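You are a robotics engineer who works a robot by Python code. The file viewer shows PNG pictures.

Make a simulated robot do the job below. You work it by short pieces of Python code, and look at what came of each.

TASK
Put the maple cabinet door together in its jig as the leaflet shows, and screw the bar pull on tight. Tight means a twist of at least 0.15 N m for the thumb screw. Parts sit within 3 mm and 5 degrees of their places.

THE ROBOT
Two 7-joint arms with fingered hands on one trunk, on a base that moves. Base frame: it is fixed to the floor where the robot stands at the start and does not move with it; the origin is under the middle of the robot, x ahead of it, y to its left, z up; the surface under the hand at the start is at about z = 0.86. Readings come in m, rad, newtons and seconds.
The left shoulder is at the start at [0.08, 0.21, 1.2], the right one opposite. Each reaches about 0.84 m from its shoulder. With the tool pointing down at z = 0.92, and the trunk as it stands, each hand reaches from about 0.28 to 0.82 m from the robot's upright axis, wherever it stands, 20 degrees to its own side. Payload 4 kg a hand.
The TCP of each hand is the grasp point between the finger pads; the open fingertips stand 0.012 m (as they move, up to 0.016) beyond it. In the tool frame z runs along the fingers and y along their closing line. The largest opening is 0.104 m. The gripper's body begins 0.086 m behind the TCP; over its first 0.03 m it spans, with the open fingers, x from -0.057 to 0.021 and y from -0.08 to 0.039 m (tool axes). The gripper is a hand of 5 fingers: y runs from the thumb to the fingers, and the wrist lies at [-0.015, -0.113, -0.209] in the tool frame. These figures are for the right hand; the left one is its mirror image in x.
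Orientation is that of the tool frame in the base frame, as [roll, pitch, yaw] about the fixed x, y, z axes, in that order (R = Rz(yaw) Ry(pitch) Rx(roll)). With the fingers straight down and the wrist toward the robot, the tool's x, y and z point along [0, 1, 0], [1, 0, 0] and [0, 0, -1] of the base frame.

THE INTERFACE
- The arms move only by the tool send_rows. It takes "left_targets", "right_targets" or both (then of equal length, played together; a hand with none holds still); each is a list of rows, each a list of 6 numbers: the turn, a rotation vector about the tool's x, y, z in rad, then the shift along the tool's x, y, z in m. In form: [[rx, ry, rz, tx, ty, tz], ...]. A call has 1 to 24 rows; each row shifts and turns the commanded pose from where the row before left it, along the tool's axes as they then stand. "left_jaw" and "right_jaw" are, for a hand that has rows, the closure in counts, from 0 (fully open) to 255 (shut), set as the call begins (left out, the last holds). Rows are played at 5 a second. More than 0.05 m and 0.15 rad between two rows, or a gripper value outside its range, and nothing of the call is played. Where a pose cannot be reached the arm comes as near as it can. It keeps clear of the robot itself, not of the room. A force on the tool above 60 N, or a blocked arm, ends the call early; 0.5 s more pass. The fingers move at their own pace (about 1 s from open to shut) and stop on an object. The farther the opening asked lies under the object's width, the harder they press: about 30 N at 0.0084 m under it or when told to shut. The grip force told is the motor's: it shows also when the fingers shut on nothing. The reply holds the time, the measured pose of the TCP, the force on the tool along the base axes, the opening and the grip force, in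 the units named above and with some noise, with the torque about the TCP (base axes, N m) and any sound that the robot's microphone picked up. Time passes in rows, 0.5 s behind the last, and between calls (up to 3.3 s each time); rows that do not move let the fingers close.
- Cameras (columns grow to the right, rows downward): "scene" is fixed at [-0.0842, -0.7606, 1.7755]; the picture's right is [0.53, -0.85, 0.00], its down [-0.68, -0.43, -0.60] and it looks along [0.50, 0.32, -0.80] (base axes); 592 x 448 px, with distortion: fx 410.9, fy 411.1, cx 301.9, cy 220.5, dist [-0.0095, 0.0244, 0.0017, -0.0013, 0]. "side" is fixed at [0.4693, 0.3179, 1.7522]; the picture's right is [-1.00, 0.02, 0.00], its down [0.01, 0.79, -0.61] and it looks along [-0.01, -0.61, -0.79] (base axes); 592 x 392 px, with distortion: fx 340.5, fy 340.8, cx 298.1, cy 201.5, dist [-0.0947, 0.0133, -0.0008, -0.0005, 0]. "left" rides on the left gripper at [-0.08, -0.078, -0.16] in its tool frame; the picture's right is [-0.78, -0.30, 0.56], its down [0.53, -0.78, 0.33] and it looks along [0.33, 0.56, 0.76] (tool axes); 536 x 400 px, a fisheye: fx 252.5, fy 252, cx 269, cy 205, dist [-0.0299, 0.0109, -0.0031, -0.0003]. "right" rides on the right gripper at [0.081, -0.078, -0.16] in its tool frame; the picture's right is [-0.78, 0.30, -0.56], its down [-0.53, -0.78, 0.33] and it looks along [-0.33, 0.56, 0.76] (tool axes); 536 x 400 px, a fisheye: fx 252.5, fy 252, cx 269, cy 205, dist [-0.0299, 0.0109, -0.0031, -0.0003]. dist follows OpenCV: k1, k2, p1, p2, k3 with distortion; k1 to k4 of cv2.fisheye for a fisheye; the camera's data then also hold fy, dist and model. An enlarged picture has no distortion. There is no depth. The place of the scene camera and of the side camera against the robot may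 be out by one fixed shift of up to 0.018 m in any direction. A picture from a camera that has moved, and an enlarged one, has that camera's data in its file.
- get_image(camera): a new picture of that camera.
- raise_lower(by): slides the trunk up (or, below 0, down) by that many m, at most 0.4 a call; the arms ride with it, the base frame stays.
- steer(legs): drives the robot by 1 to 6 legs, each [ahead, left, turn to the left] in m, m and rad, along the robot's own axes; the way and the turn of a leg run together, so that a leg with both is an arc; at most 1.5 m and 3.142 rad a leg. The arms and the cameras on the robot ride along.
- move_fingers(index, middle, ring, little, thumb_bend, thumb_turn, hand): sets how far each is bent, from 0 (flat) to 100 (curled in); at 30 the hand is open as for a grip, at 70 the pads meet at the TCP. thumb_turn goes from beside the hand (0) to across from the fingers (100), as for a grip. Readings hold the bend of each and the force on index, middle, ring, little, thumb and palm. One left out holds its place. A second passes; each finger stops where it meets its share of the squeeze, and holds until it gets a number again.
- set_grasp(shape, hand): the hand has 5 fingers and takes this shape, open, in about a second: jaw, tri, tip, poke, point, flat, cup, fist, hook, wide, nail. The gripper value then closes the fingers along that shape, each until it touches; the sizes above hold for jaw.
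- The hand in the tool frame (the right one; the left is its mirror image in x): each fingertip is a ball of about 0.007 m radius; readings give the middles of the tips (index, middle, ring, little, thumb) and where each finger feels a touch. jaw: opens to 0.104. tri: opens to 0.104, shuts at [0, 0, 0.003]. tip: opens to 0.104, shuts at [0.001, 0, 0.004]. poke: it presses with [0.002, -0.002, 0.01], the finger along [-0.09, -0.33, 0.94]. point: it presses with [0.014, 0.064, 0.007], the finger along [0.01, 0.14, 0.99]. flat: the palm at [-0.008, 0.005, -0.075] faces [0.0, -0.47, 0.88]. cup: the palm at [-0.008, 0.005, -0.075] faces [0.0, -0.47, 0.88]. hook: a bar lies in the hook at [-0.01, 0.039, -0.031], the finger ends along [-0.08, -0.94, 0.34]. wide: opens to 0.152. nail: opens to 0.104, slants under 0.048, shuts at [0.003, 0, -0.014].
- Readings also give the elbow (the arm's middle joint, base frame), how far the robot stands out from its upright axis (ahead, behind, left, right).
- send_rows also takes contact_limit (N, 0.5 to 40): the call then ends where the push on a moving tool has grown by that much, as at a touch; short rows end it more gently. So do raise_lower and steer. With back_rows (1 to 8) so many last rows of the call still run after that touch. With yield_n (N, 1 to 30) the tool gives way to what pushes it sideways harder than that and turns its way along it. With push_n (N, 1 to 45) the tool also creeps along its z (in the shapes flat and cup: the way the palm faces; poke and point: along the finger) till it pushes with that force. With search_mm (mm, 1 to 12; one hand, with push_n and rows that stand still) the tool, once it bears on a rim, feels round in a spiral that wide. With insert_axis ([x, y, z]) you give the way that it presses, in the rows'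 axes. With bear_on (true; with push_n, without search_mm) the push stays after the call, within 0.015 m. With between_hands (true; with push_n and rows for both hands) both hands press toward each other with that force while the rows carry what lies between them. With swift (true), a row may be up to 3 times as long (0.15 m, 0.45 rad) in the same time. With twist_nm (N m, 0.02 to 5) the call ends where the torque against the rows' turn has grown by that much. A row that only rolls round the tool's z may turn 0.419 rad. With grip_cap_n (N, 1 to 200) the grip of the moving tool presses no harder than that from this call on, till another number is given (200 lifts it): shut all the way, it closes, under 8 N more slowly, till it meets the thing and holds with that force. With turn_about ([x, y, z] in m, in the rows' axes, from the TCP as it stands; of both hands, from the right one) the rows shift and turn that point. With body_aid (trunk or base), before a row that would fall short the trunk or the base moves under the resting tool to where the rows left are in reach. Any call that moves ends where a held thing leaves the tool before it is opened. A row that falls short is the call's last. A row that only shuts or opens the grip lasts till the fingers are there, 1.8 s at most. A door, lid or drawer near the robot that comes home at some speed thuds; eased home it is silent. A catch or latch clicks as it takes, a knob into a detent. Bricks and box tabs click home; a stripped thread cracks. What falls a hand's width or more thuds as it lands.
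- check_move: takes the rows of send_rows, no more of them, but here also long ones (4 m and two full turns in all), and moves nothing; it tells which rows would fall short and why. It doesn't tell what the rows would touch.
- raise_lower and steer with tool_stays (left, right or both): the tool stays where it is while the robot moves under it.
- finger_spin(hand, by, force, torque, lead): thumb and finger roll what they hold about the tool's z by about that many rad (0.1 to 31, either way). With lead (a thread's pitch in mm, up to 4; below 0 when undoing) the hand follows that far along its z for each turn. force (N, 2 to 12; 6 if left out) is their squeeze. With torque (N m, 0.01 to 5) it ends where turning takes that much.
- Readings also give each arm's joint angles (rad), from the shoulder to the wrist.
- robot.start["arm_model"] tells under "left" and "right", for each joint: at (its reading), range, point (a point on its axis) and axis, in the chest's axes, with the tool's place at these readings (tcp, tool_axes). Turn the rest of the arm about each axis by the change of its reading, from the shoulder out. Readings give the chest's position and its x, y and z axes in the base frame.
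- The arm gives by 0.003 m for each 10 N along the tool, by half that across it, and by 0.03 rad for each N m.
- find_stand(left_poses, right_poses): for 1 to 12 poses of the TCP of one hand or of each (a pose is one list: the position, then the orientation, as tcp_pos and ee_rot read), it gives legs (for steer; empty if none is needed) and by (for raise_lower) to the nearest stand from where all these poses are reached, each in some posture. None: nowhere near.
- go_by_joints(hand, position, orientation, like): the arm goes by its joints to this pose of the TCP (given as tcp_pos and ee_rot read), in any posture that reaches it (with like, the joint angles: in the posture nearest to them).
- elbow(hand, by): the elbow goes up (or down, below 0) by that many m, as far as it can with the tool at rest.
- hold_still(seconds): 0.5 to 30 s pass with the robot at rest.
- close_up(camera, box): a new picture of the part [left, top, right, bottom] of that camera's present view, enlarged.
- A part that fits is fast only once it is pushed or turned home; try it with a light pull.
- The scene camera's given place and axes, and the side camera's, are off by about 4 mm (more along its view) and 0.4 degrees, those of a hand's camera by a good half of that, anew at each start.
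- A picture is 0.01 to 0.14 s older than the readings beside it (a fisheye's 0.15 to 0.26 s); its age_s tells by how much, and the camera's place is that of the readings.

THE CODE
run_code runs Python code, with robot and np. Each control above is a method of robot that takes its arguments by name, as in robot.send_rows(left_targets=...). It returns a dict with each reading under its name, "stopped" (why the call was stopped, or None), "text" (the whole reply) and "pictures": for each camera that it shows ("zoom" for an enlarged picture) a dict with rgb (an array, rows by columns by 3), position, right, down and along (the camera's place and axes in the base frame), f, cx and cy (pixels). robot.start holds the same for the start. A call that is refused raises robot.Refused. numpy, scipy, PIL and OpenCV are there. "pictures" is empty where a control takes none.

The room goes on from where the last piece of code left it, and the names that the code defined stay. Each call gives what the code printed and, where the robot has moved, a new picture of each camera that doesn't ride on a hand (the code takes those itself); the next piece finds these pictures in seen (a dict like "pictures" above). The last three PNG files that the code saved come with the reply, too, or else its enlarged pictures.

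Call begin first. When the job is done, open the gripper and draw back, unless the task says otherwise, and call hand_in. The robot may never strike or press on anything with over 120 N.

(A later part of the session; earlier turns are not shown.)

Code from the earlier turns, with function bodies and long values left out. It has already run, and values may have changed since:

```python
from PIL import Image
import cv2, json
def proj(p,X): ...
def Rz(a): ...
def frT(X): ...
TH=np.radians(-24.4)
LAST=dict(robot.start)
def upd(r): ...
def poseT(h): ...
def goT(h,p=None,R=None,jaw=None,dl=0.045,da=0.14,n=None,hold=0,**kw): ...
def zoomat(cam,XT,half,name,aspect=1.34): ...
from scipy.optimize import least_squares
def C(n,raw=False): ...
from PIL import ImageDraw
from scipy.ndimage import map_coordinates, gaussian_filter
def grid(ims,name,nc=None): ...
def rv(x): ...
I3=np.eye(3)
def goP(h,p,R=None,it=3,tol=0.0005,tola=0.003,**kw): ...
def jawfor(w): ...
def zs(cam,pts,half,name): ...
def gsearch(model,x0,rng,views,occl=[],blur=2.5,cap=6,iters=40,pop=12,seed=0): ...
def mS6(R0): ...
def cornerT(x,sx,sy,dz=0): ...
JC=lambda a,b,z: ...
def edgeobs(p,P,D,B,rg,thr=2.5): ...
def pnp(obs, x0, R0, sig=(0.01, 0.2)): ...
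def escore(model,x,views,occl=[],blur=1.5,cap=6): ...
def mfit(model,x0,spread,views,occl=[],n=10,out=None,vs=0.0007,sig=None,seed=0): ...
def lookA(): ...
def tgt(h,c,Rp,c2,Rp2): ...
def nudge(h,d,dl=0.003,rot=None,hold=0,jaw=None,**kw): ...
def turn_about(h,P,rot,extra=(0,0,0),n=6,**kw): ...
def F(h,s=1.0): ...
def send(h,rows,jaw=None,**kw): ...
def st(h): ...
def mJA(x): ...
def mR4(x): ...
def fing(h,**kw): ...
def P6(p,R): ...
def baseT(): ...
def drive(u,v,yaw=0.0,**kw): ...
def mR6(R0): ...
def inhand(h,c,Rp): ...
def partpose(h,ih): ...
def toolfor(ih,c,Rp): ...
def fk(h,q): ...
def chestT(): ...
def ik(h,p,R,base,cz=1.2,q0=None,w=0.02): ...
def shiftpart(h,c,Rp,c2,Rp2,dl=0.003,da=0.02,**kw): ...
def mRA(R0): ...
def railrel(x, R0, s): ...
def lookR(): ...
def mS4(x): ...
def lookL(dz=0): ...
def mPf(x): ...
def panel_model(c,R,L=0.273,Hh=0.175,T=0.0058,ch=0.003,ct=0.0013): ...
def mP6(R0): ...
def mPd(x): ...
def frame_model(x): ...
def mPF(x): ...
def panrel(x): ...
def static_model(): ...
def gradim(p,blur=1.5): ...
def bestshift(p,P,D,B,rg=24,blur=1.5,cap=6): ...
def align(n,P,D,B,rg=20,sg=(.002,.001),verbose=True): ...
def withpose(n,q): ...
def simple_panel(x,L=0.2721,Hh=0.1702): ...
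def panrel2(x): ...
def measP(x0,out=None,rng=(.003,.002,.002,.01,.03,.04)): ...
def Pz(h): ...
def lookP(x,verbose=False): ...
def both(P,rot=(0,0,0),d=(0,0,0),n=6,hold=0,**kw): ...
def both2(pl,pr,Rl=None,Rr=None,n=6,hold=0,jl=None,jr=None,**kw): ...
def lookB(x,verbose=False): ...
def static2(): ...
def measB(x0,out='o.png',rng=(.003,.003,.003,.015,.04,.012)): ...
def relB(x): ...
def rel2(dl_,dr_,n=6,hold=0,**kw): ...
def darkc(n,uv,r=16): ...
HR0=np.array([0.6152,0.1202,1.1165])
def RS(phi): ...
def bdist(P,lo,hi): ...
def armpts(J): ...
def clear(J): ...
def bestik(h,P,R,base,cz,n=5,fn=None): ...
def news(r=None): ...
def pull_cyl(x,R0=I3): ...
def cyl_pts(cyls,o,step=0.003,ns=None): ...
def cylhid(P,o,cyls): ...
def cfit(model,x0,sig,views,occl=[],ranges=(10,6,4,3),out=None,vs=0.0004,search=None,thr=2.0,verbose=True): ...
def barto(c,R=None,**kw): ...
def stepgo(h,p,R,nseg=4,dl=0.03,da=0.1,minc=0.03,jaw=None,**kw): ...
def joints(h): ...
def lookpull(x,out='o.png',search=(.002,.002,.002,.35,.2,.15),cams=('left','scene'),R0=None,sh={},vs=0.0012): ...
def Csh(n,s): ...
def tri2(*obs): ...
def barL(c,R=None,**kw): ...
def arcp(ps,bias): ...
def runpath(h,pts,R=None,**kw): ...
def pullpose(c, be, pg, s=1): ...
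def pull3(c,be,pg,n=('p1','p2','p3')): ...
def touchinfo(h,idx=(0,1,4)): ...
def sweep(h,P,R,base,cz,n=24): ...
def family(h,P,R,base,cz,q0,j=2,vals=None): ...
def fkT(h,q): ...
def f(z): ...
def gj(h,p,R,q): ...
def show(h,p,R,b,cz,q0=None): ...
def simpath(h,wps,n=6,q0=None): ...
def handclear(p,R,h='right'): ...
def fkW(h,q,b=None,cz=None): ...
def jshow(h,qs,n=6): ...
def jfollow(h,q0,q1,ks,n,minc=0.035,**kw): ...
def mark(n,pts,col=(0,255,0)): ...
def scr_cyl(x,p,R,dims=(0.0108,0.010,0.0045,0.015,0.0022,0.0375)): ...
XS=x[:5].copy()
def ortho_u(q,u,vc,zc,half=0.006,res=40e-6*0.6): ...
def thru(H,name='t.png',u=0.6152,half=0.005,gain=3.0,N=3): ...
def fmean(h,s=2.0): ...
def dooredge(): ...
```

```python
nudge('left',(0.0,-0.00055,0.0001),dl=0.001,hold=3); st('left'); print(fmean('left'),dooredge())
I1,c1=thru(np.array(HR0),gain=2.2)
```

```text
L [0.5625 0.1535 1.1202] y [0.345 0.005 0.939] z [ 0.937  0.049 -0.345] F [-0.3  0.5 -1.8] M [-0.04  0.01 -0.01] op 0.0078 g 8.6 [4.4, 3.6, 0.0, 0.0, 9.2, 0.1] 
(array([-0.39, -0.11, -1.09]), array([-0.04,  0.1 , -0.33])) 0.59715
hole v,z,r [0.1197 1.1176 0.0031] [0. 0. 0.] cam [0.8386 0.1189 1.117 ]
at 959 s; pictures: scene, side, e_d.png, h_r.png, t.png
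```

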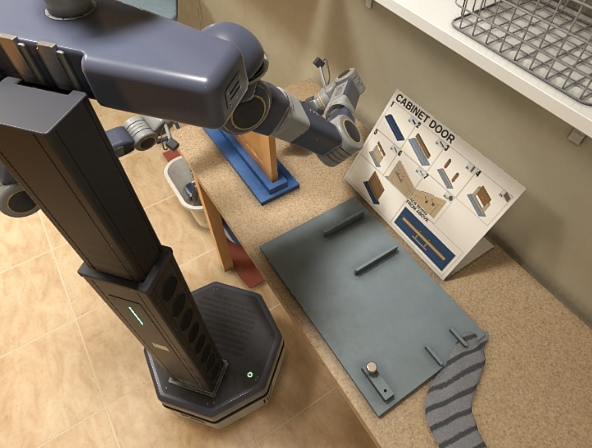

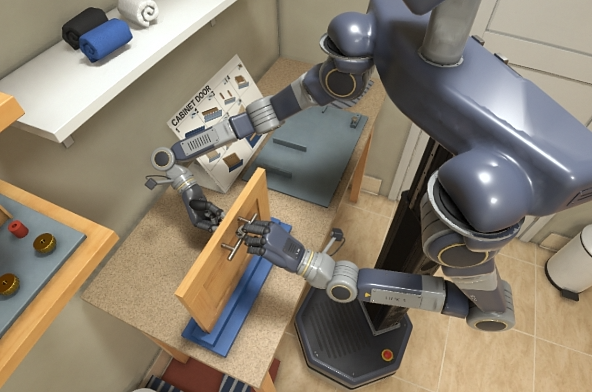

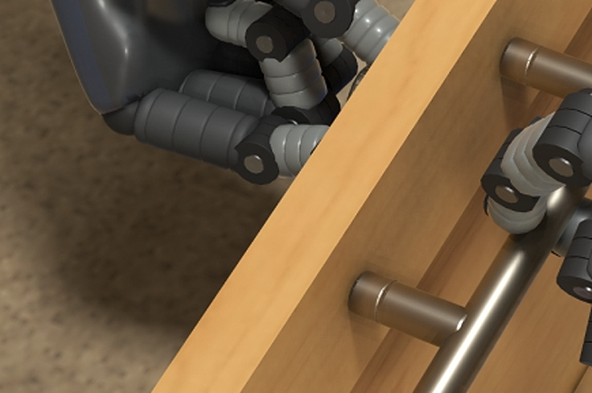

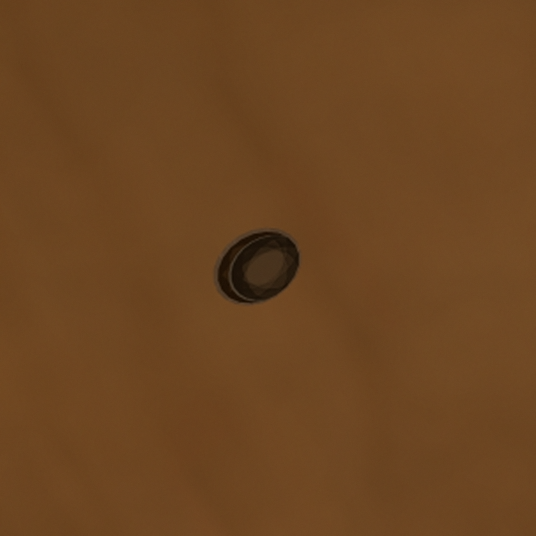

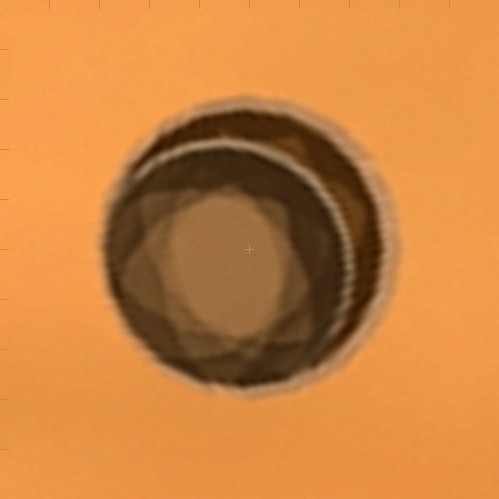

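```python
nudge('left',(0.0,0.00055,0.0004),dl=0.001,hold=3); st('left'); print(fmean('left'),dooredge())
I1,c1=thru(np.array(HR0),gain=2.2)
```

```text
L [0.562  0.1544 1.1196] y [0.345 0.005 0.939] z [ 0.937  0.049 -0.345] F [ 0.  -1.1 -0.7] M [-0.04  0.01  0.02] op 0.008 g 8.5 [4.5, 3.7, 0.0, 0.0, 9.0, 0.0] 
(array([-0.23, -0.19, -1.04]), array([-0.03,  0.07, -0.52])) 0.59755
hole v,z,r [0.1197 1.1176 0.0031] [0. 0. 0.] cam [0.8386 0.1189 1.117 ]
at 962 s; pictures: scene, side, e_d.png, h_r.png, t.png
```

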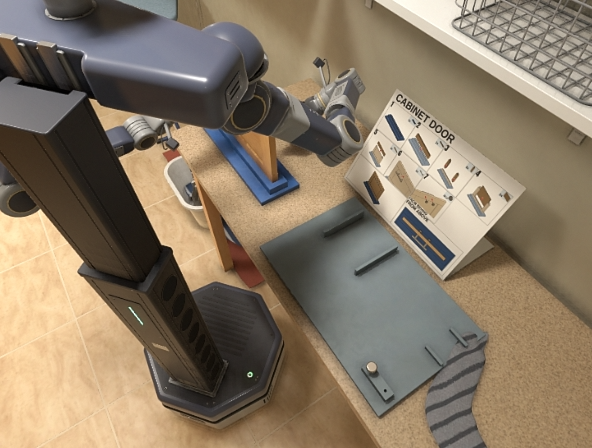

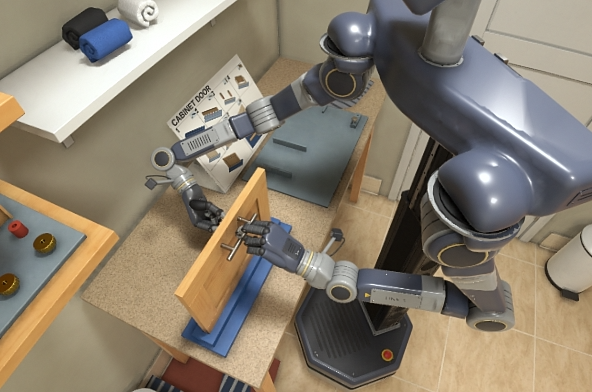

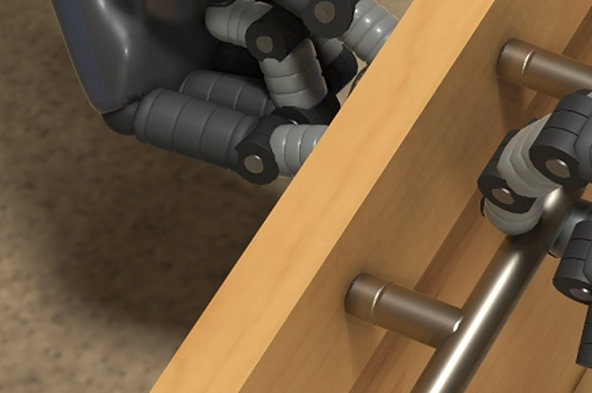

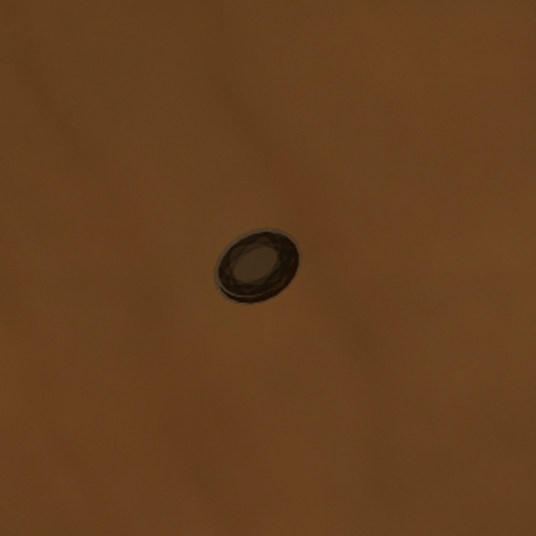

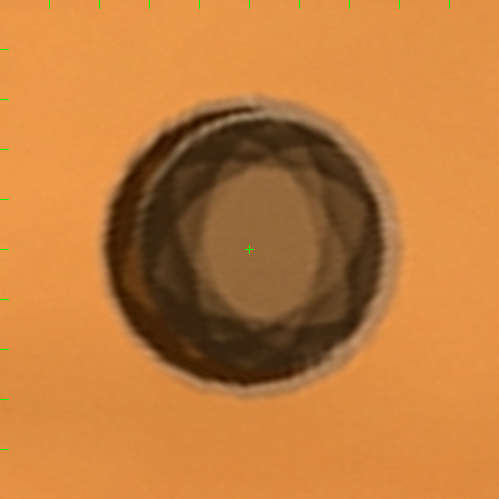

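```python
LH=38e-3
def scr(X,p,R,t):
    d=np.array([X[3],X[4],1.]); d/=np.linalg.norm(d); return p+R@(X[:3]+d*t)
def Rfor(X,phi):
    d=np.array([X[3],X[4],1.]); d/=np.linalg.norm(d); ax=np.cross(d,[0,0,1.]); return RS(phi)@rv(ax/np.linalg.norm(ax)*np.arcsin(np.linalg.norm(ax)))
RI=Rfor(XS,35); HR=np.array([0.616,0.1202,1.1168]); tipT=scr(XS,np.zeros(3),I3,0.0375); print(tipT,RI@np.array([XS[3],XS[4],1]))
pI=HR+[0.015,0,0]-RI@tipT
b=baseT(); cz=LAST['chest position'][2]
for du in(0,-0.02,-0.038):
    show('right',pI+[du,0,0],RI,b,cz)
stepgo('right',pI+[0.008,0,0],RI,nseg=5,dl=0.012,da=0.05,minc=0.03)
goT('right',pI,RI,dl=0.004,hold=4); st('right'); print(fmean('right',1),dooredge())
p,R=poseT('right')
zoomat('right',HR+[0.01,0,0],30,'a_r',1.0); zoomat('side',HR+[0.03,0,0],13,'a_d',1.0); zoomat('scene',HR+[0.03,0,0],16,'a_s',1.0)
grid([mark(n,[scr(XS,p,R,t) for t in(0,0.015,0.0375)]+[HR]) for n in('a_r','a_d','a_s')],'o.png')
```

```text
[-0.0015 -0.0004  0.0341] [-1.009 -0.    -0.   ]
[0.665 0.119 1.114] q [ 0.82  0.9  -1.25  1.02  2.14 -1.67  0.43] e 0.000 m 0.33 elb [ 0.679 -0.228  1.165] wr [0.871 0.002 1.143] cl 0.060 leaf4
[0.645 0.119 1.114] q [ 0.87  0.86 -1.28  1.11  2.13 -1.63  0.46] e 0.000 m 0.37 elb [ 0.67  -0.237  1.157] wr [0.851 0.002 1.143] cl 0.070 leaf4
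[0.627 0.119 1.114] q [ 0.91  0.83 -1.31  1.19  2.11 -1.6   0.5 ] e 0.000 m 0.41 elb [ 0.661 -0.245  1.15 ] wr [0.833 0.002 1.143] cl 0.081 leaf4
r tcp [0.674 0.096 1.031] elbow [ 0.672 -0.202  1.152] wrist [0.879 0.013 1.115] clear 0.052 leaf4
r tcp [0.674 0.1   1.05 ] elbow [ 0.668 -0.203  1.149] wrist [0.88  0.008 1.121] clear 0.051 leaf4
r tcp [0.674 0.107 1.073] elbow [ 0.664 -0.206  1.145] wrist [0.878 0.005 1.131] clear 0.054 leaf4
r tcp [0.674 0.111 1.093] elbow [ 0.662 -0.208  1.145] wrist [0.876 0.002 1.139] clear 0.057 leaf4
r tcp [0.672 0.121 1.113] elbow [ 0.658 -0.206  1.141] wrist [0.874 0.002 1.145] clear 0.061 leaf4
R [0.6657 0.1178 1.1144] y [-0.005  0.822 -0.569] z [-0.991  0.072  0.113] F [ 0.5  0.1 -0.2] M [ 0.01 -0.02 -0.03] op 0.0151 g 7.4 [7.5, 0.0, 0.0, 0.0, 7.3, 0.0] 
(array([-0.01,  0.05, -1.37]), array([-0.16, -0.05, -0.07])) 0.5975
at 968 s; pictures: scene, side, a_d.png, a_s.png, o.png
```

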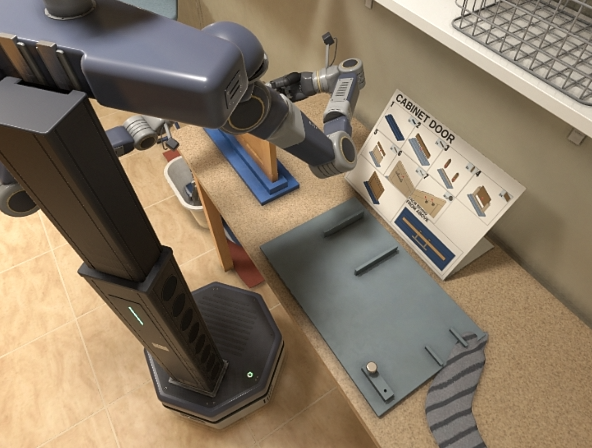

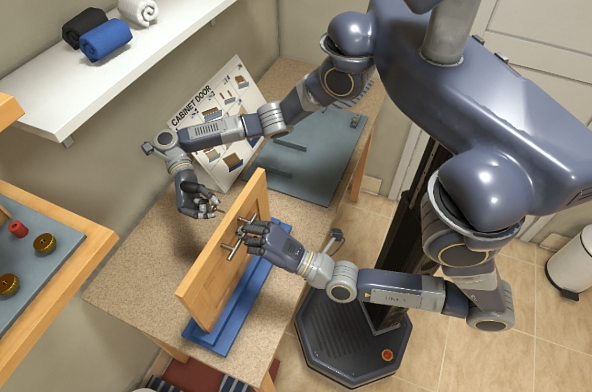

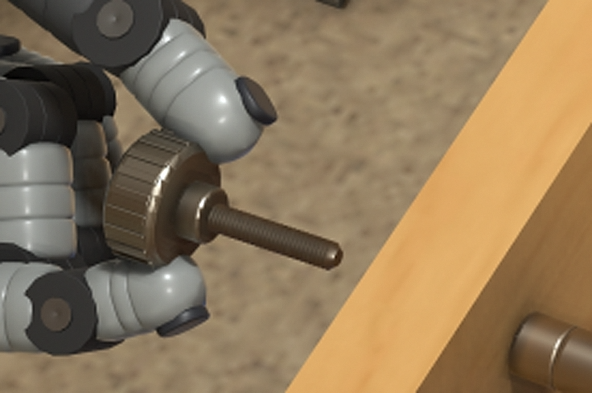

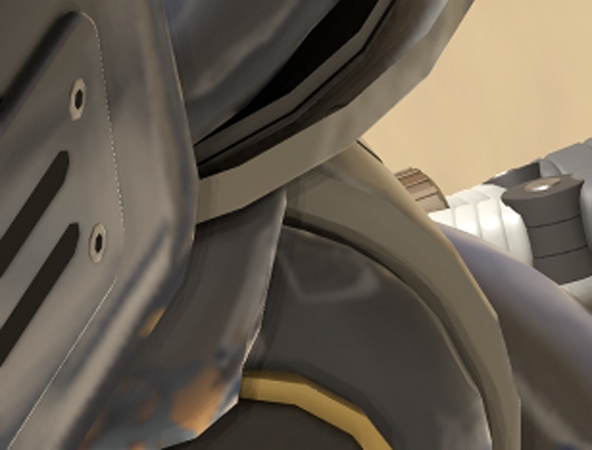

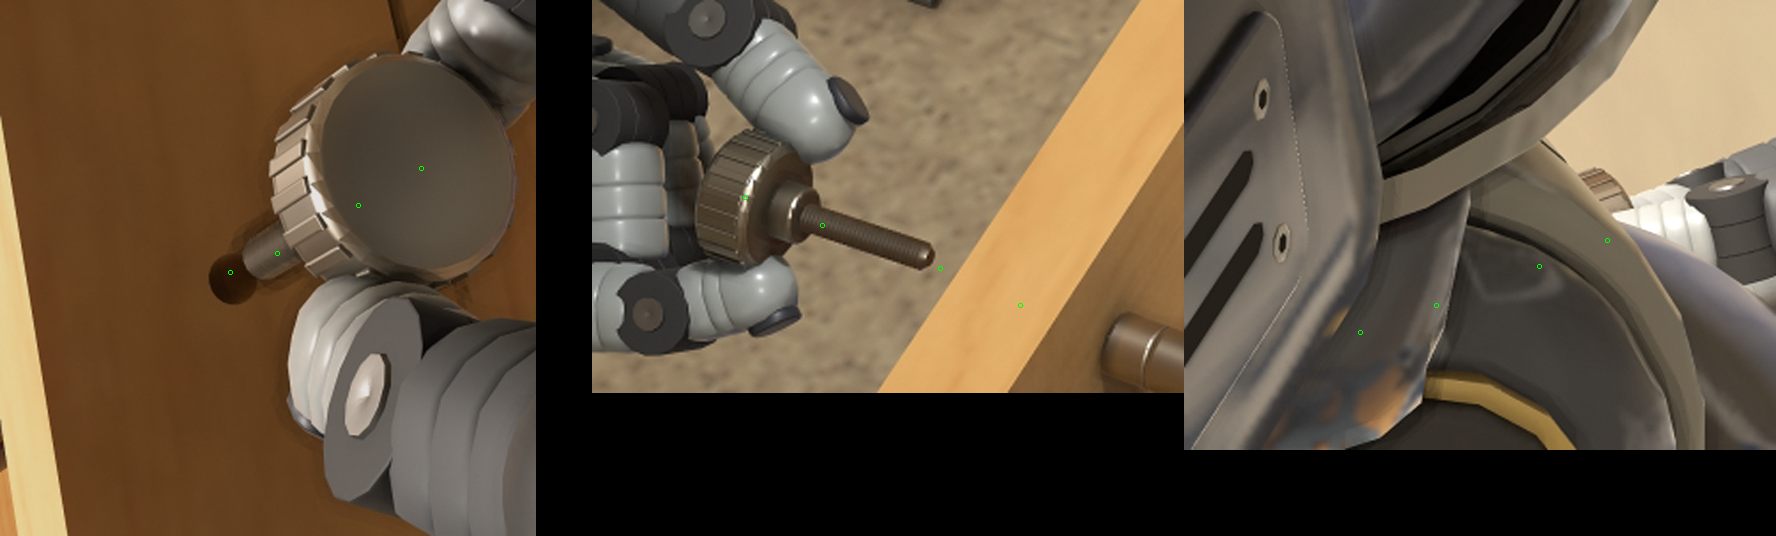

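```python
def anchor(n,uvs,Xs):
    # shift camera n so that points Xs project at uvs
    def f(s): return np.r_[(proj(Csh(n,s),np.array([frT(X) for X in Xs]))-np.array(uvs)).ravel(),s*300]
    s=least_squares(f,np.zeros(3),x_scale=1e-3).x; return s
def holefit(n,H,r=0.003,ex=None):
    q=C(n); im,res=ortho_u(q,H[0],H[1],H[2],half=0.009,res=5e-5); g=cv2.GaussianBlur(im.astype(np.float32).mean(2),(0,0),1.5)
    th=np.linspace(0,2*np.pi,72,endpoint=False); rr=r/res; best=None
    def sc(x_,y_):
        o=map_coordinates(g,[y_+(rr+5)*np.sin(th),x_+(rr+5)*np.cos(th)],order=1); i=map_coordinates(g,[y_+(rr-5)*np.sin(th),x_+(rr-5)*np.cos(th)],order=1); return np.tanh(np.maximum(o-i,0)/15).sum()
    S=[(sc(x_,y_),x_,y_) for x_ in range(70,290,3) for y_ in range(70,290,3)]; _,x0,y0=max(S)
    S=[(sc(x_,y_),x_,y_) for x_ in np.arange(x0-3,x0+3.1,.5) for y_ in np.arange(y0-3,y0+3.1,.5)]; s,x0,y0=max(S)
    X=np.array([H[0],H[1]+(x0-180+.5)*res,H[2]-(y0-180+.5)*res]); return X,proj(q,frT(X))[0],s
HL=HR+[0,0.0761,0]
zoomat('right',(HR+HL)/2,62,'a_w',1.0)
for H in(HR,HL): print(holefit('a_w',H))
print(holefit('a_r',HR))
```

```text
(array([0.616 , 0.1194, 1.1169]), array([309.2706, 416.2722]), np.float32(59.420387))
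(array([0.616 , 0.1957, 1.1169]), array([253.2346, 124.2717]), np.float32(71.498))
(array([0.616 , 0.1194, 1.1169]), array([231.4911, 279.656 ]), np.float32(59.47028))
at 968 s; pictures: a_w.png
```

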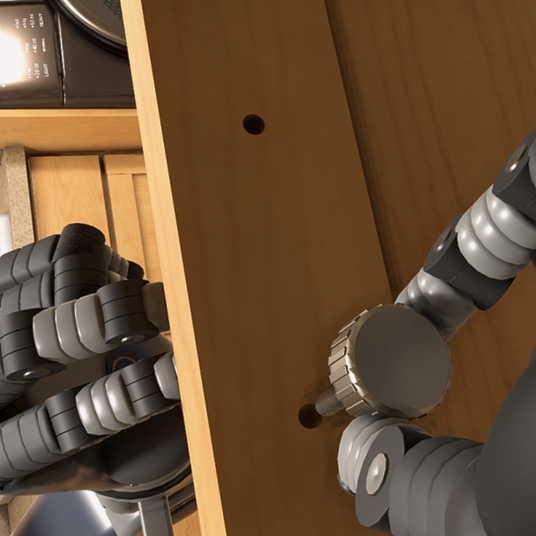

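```python
def scrW(y,L=0.0375):  # tip position (3), tilt dv,dz of the axis (pointing -u)
    d=np.array([-1,y[3],y[4]]); d=d/np.linalg.norm(d); c=np.array(y[:3])-d*L
    return [(c+d*0.0008,c+d*0.0092,0.0108,3),(c+d*0.0105,c+d*0.0143,0.0045,3),(c+d*0.0155,c+d*(L-0.0006),0.0022,2)]
def fitscrew(H,y0,out='o.png',side=True,sh=None):
    zoomat('right',np.array(y0[:3])+[0.008,0,0],28,'a_r',1.0)
    if sh is None:
        X,uv,s=holefit('a_r',H); sh=H-X; print('hole score',round(float(s)),'shift',sh)
    v=[Csh('a_r',sh)]
    if side: zoomat('side',np.array(y0[:3])+[0.012,0,0],13,'a_d',1.0); v.append(Csh('a_d',[0,0,0]))
    y=cfit(scrW,y0,[.002]*3+[.05,.05],v,out=out,vs=0.0001,ranges=(12,8,5,4),search=(.003,.002,.002,.08,.08))
    print('tip-hole mm',((y[:3]-H)*1000).round(2),'tilt',y[3:].round(3)); return y,sh
y,sh=fitscrew(HR,[0.633,0.119,1.1175,0,0])
```

```text
hole score 59 shift [ 0.      0.0008 -0.0001]
n 50 med 0.86 x [ 0.6326  0.1196  1.1202 -0.0127  0.0119]
tip-hole mm [16.58 -0.64  3.4 ] tilt [-0.013  0.012]
at 968 s; pictures: a_r.png, a_d.png, o.png
```

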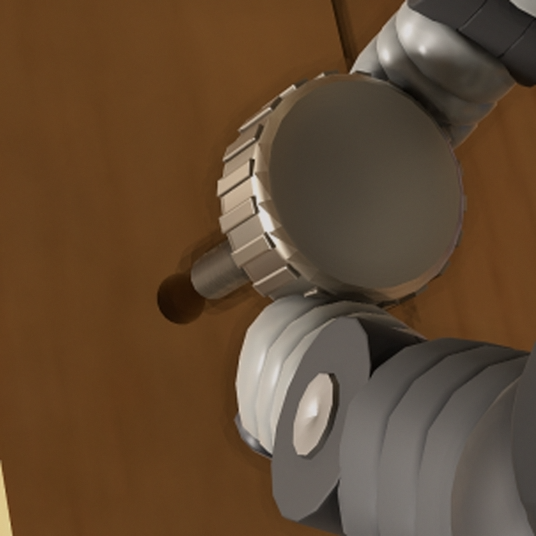

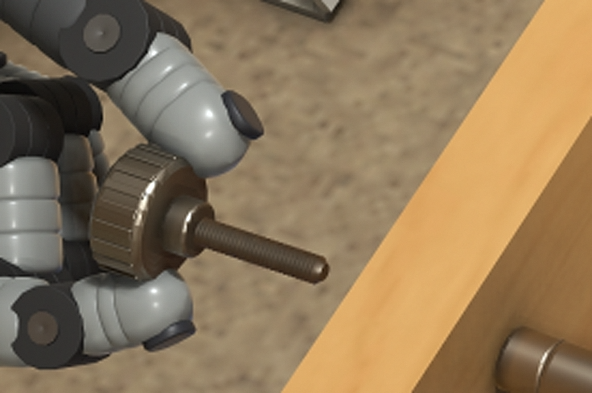

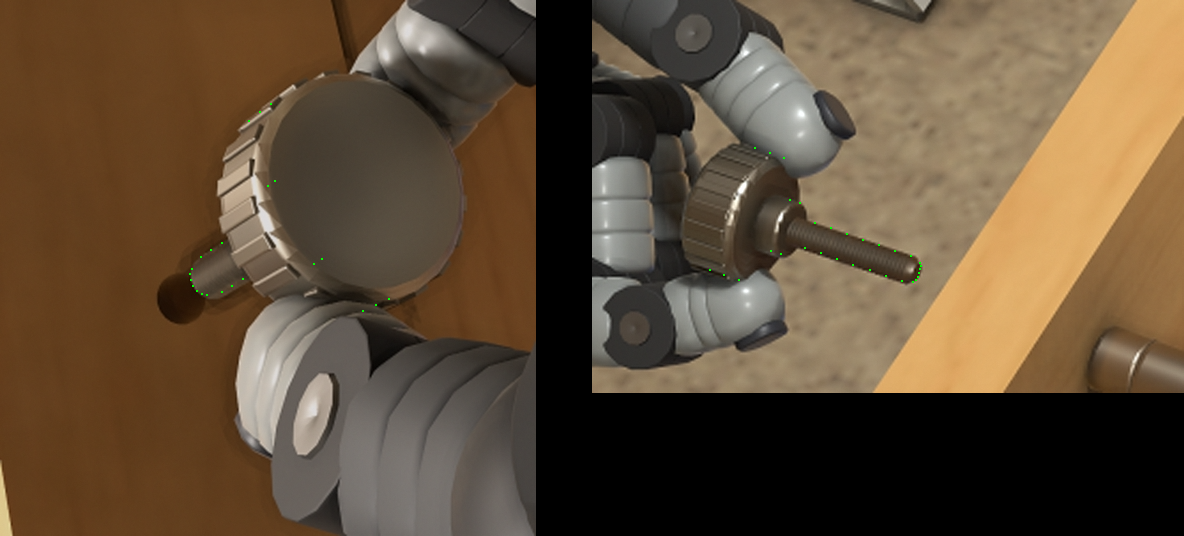

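```python
nudge('right',(-0.003,0.0006,-0.0034),dl=0.002,hold=4); upd(robot.hold_still(seconds=0.7))
y,sh=fitscrew(HR,[0.6296,0.1202,1.1168,-0.01,0.01],out='o1.png')
d=y[:3]-HR
nudge('right',(0.005-d[0],-d[1],-d[2]),dl=0.002,hold=4); upd(robot.hold_still(seconds=0.7)); st('right')
y,sh=fitscrew(HR,[0.621,0.1202,1.1168,y[3],y[4]])
```

```text
hole score 69 shift [0.     0.0004 0.0015]
n 50 med 0.83 x [ 0.6301  0.1201  1.1166 -0.0041  0.0231]
tip-hole mm [14.12 -0.13 -0.18] tilt [-0.004  0.023]
R [0.6545 0.117  1.1111] y [-0.005  0.822 -0.569] z [-0.991  0.072  0.113] F [-0.1 -0.6  0.2] M [ 0.03  0.   -0.01] op 0.0151 g 7.2 [7.6, 0.0, 0.0, 0.0, 7.2, 0.1] 
hole score 40 shift [ 0.      0.0004 -0.0001]
n 38 med 0.58 x [ 0.6209  0.1198  1.1167 -0.0073  0.0315]
tip-hole mm [ 4.94 -0.44 -0.07] tilt [-0.007  0.031]
at 973 s; pictures: scene, side, a_r.png, a_d.png, o.png
```

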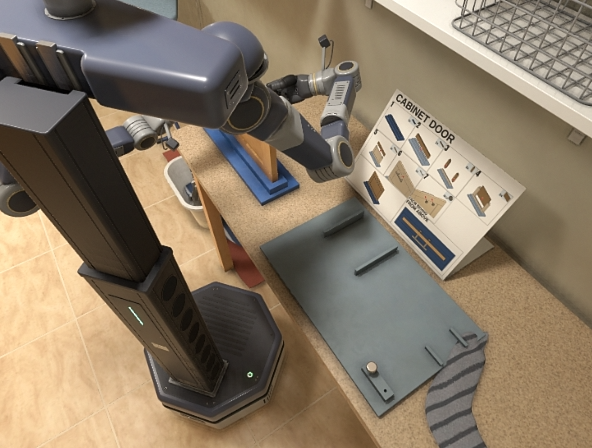

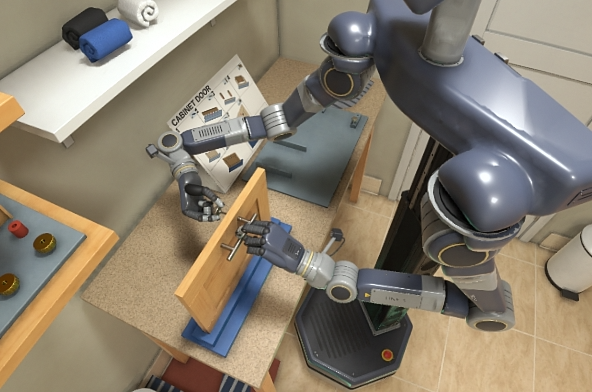

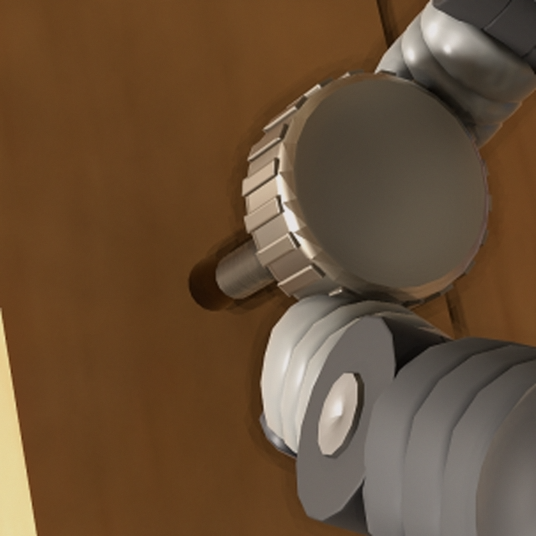

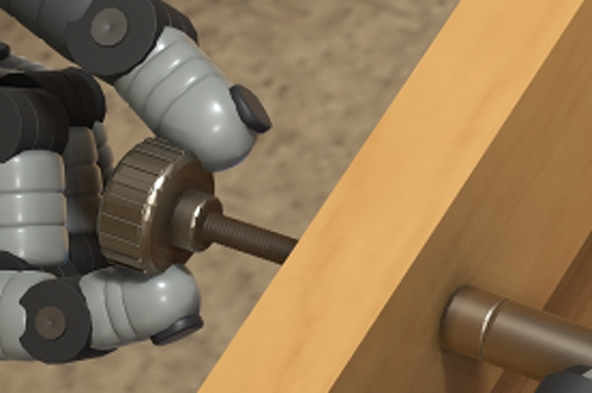

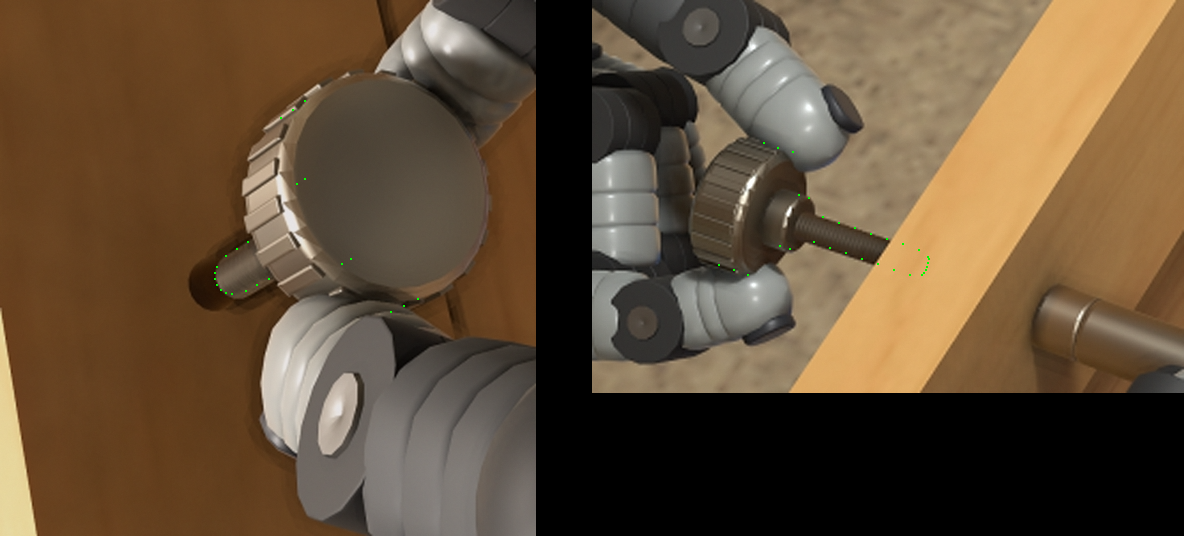

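```python
nudge('right',(-0.004,0.0003,0.0),dl=0.001,hold=4,contact_limit=2.0); upd(robot.hold_still(seconds=0.7)); st('right')
zoomat('right',HR+[0.008,0,0],24,'r0',1.0)
nudge('right',(-0.004,0.0,0.0),dl=0.001,hold=4,contact_limit=2.0); print(fmean('right',1.5),dooredge()); st('right')
zoomat('right',HR+[0.008,0,0],24,'r1',1.0); zoomat('side',HR+[0.012,0,0],13,'a_d',1.0)
grid([Image.open(n+'.png') for n in('r0','r1','a_d')],'o.png')
```

```text
R [0.6499 0.1177 1.1112] y [-0.005  0.822 -0.569] z [-0.991  0.072  0.113] F [-0.5 -0.2  0.4] M [-0.    0.01  0.  ] op 0.0151 g 7.3 [7.6, 0.1, 0.0, 0.1, 7.4, 0.0] 
(array([-0.09, -0.02, -1.34]), array([-0.17, -0.01, -0.13])) 0.59745
R [0.6452 0.1187 1.11  ] y [-0.005  0.822 -0.569] z [-0.991  0.072  0.113] F [ 0.8 -0.6  0. ] M [ 0.    0.01 -0.03] op 0.0151 g 7.5 [7.6, 0.0, 0.0, 0.0, 7.3, 0.0]
at 979 s; pictures: scene, side, r1.png, a_d.png, o.png
```

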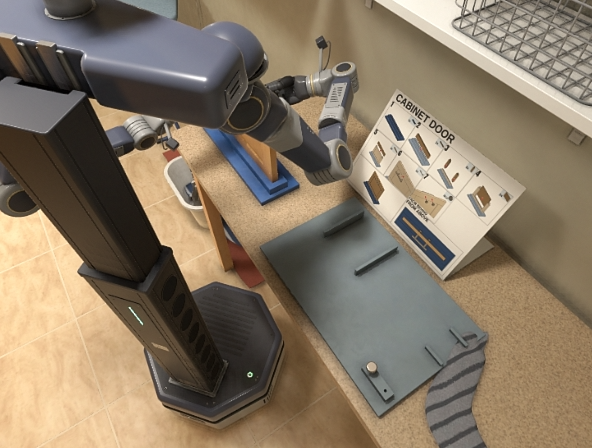

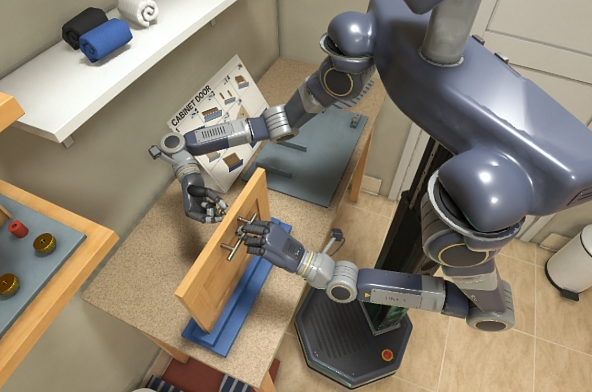

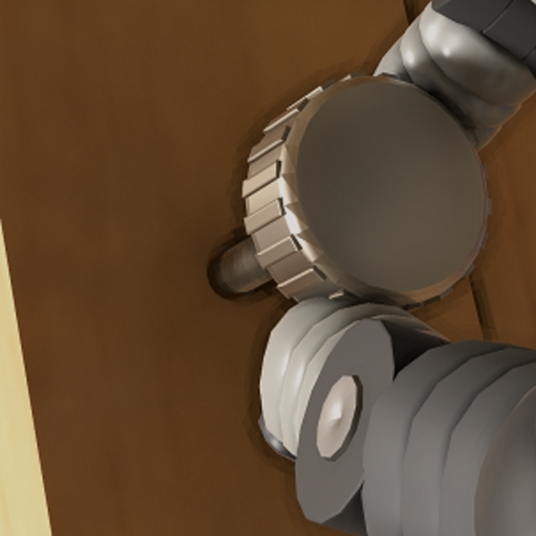

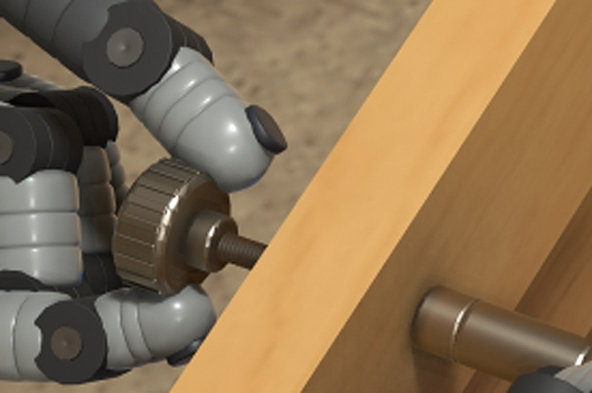

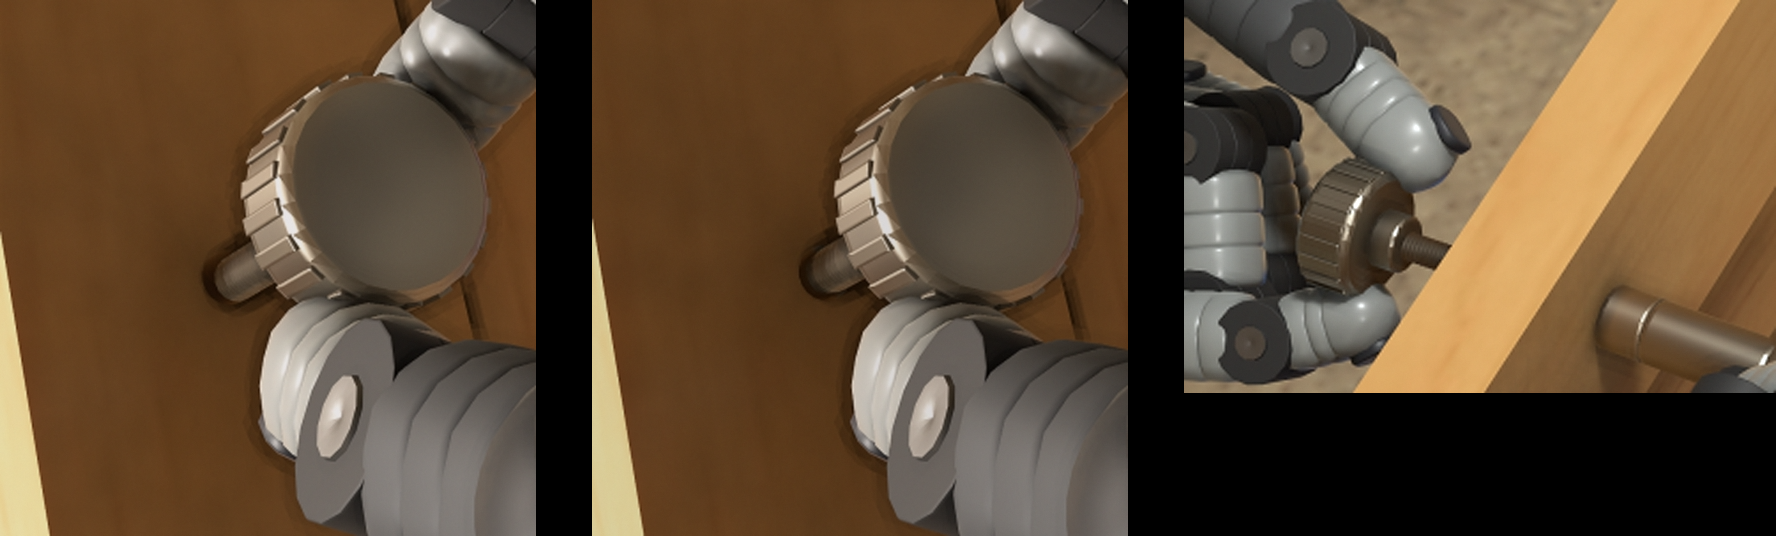

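```python
nudge('right',(-0.012,0.0,0.0003),dl=0.0015,hold=3,contact_limit=2.0); print(fmean('right',1.5),dooredge()); st('right'); touchinfo('right',(0,4))
zoomat('right',HR+[0.008,0,0],28,'r1',1.0); zoomat('side',HR+[0.0,0,0],16,'a_d',1.0)
grid([Image.open(n+'.png') for n in('r1','a_d')],'o.png')
```

```text
(array([-0.35, -0.32, -1.22]), array([ 0.22,  0.23, -0.23])) 0.5974
R [0.6346 0.1178 1.1103] y [-0.005  0.822 -0.569] z [-0.991  0.072  0.113] F [-0.1  0.  -1. ] M [-0.    0.01  0.02] op 0.0151 g 7.4 [7.6, 0.0, 0.0, 0.0, 7.4, 0.1] 
0: tip [ 0.  14.4  4.5] d [ 1.6 -6.2 -1.2] ang -11 | 4: tip [  0.6 -17.2   3.3] d [ 1.   6.1 -0.9] ang -8 [7.6, 0.0, 0.0, 0.0, 7.4, 0.1]
at 983 s; pictures: scene, side, r1.png, a_d.png, o.png
```

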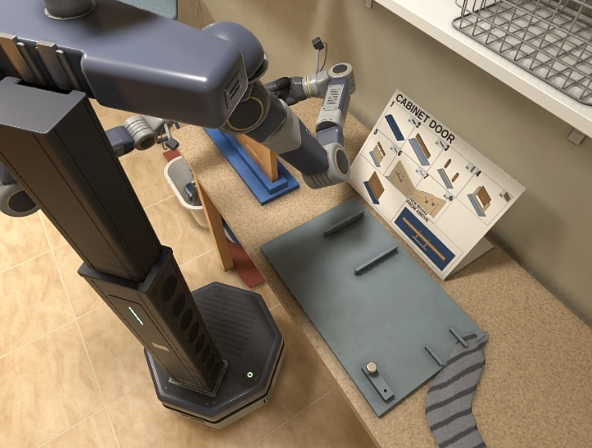

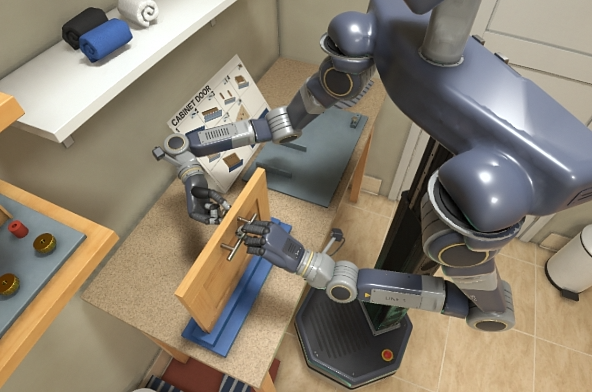

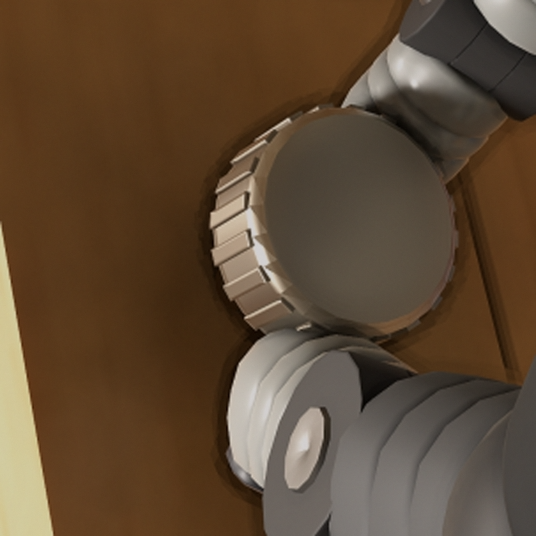

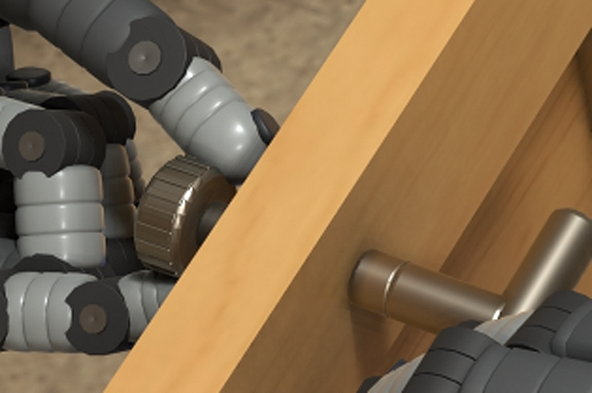

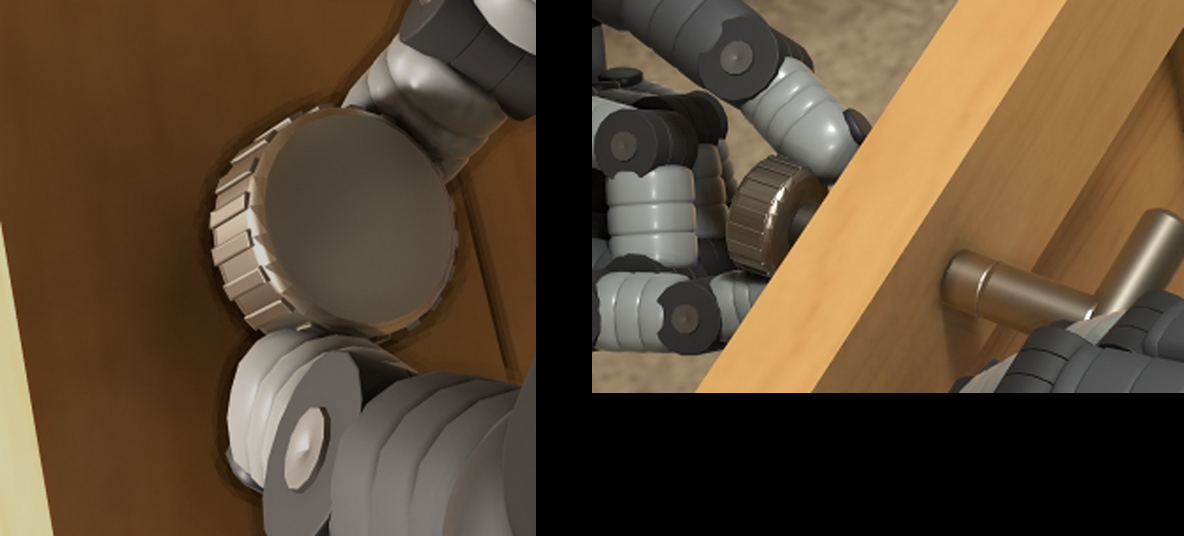

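```python
def topview(H,name=None,z=None):
    zoomat('side',H+[0.0,0,0.005],16,'a_d',1.0); q=C('a_d'); res=1e-4; z=H[2]+0.0108*0.8 if z is None else z
    us=np.arange(0.575,0.650,res); vs=np.arange(0.022,-0.018,-res)+H[1]; UU,VV=np.meshgrid(us,vs)
    uv=proj(q,np.c_[UU.ravel(),VV.ravel(),np.full(UU.size,z)]@Rz(TH).T).reshape(*UU.shape,2).astype(np.float32)
    I=Image.fromarray(cv2.remap(np.asarray(q['rgb']),uv[...,0],uv[...,1],cv2.INTER_CUBIC)); d=ImageDraw.Draw(I)
    for u in range(576,650,2):
        x_=(u/1000-0.575)/res; d.line([x_,0,x_,14 if u%10==0 else 6],fill=(0,255,0)); d.line([x_,170,x_,174],fill=(0,255,0))
        if u%10==0: d.text((x_-8,16),str(u),fill=(0,255,0))
    if name: I.save(name)
    return I
ims=[topview(HR)]
for k in range(6):
    nudge('right',(-0.001,0.0,0.0),dl=0.001,hold=2); fl,fr=fmean('right',1.5); print(k+1,fl,fr,dooredge(),poseT('right')[0],LAST['right_finger forces'],LAST['left_finger forces'])
    if fr[0]>1.0 or fl[0]<-1.2: break
ims.append(topview(HR)); grid(ims,'o.png'); zoomat('right',HR+[0.008,0,0],28,'r1',1.0)
```

```text
1 [-0.17 -0.18 -0.91] [ 0.11  0.06 -0.04] 0.59735 [0.6315 0.118  1.1099] [7.6, 0.1, 0.0, 0.0, 7.4, 0.1] [4.4, 3.7, 0.0, 0.0, 9.1, 0.0]
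2 [-0.15 -0.   -1.14] [ 0.14 -0.04  0.11] 0.5974 [0.6319 0.1177 1.1109] [7.7, 0.0, 0.0, 0.1, 7.4, 0.1] [4.5, 3.5, 0.0, 0.0, 9.1, 0.0]
3 [-0.48  0.23 -1.23] [0.68 0.05 0.55] 0.5972 [0.6307 0.1175 1.1101] [7.5, 0.1, 0.0, 0.0, 7.5, 0.0] [4.3, 3.6, 0.0, 0.0, 9.3, 0.1]
4 [-0.61  0.26 -1.24] [ 0.29 -0.45  0.42] 0.59745 [0.6291 0.1183 1.11  ] [7.5, 0.1, 0.0, 0.0, 7.8, 0.0] [4.5, 3.7, 0.1, 0.0, 9.5, 0.0]
5 [-0.56 -0.02 -1.06] [ 0.24 -0.52  0.12] 0.59745 [0.6291 0.1183 1.11  ] [7.5, 0.0, 0.0, 0.0, 7.7, 0.0] [4.6, 3.7, 0.1, 0.0, 9.4, 0.0]
6 [-0.81 -0.05 -0.81] [0.66 0.11 0.29] 0.59735 [0.6273 0.1174 1.1109] [7.2, 0.1, 0.1, 0.0, 7.5, 0.1] [4.6, 3.6, 0.0, 0.1, 9.4, 0.0]
at 998 s; pictures: scene, side, a_d.png, o.png, r1.png
```

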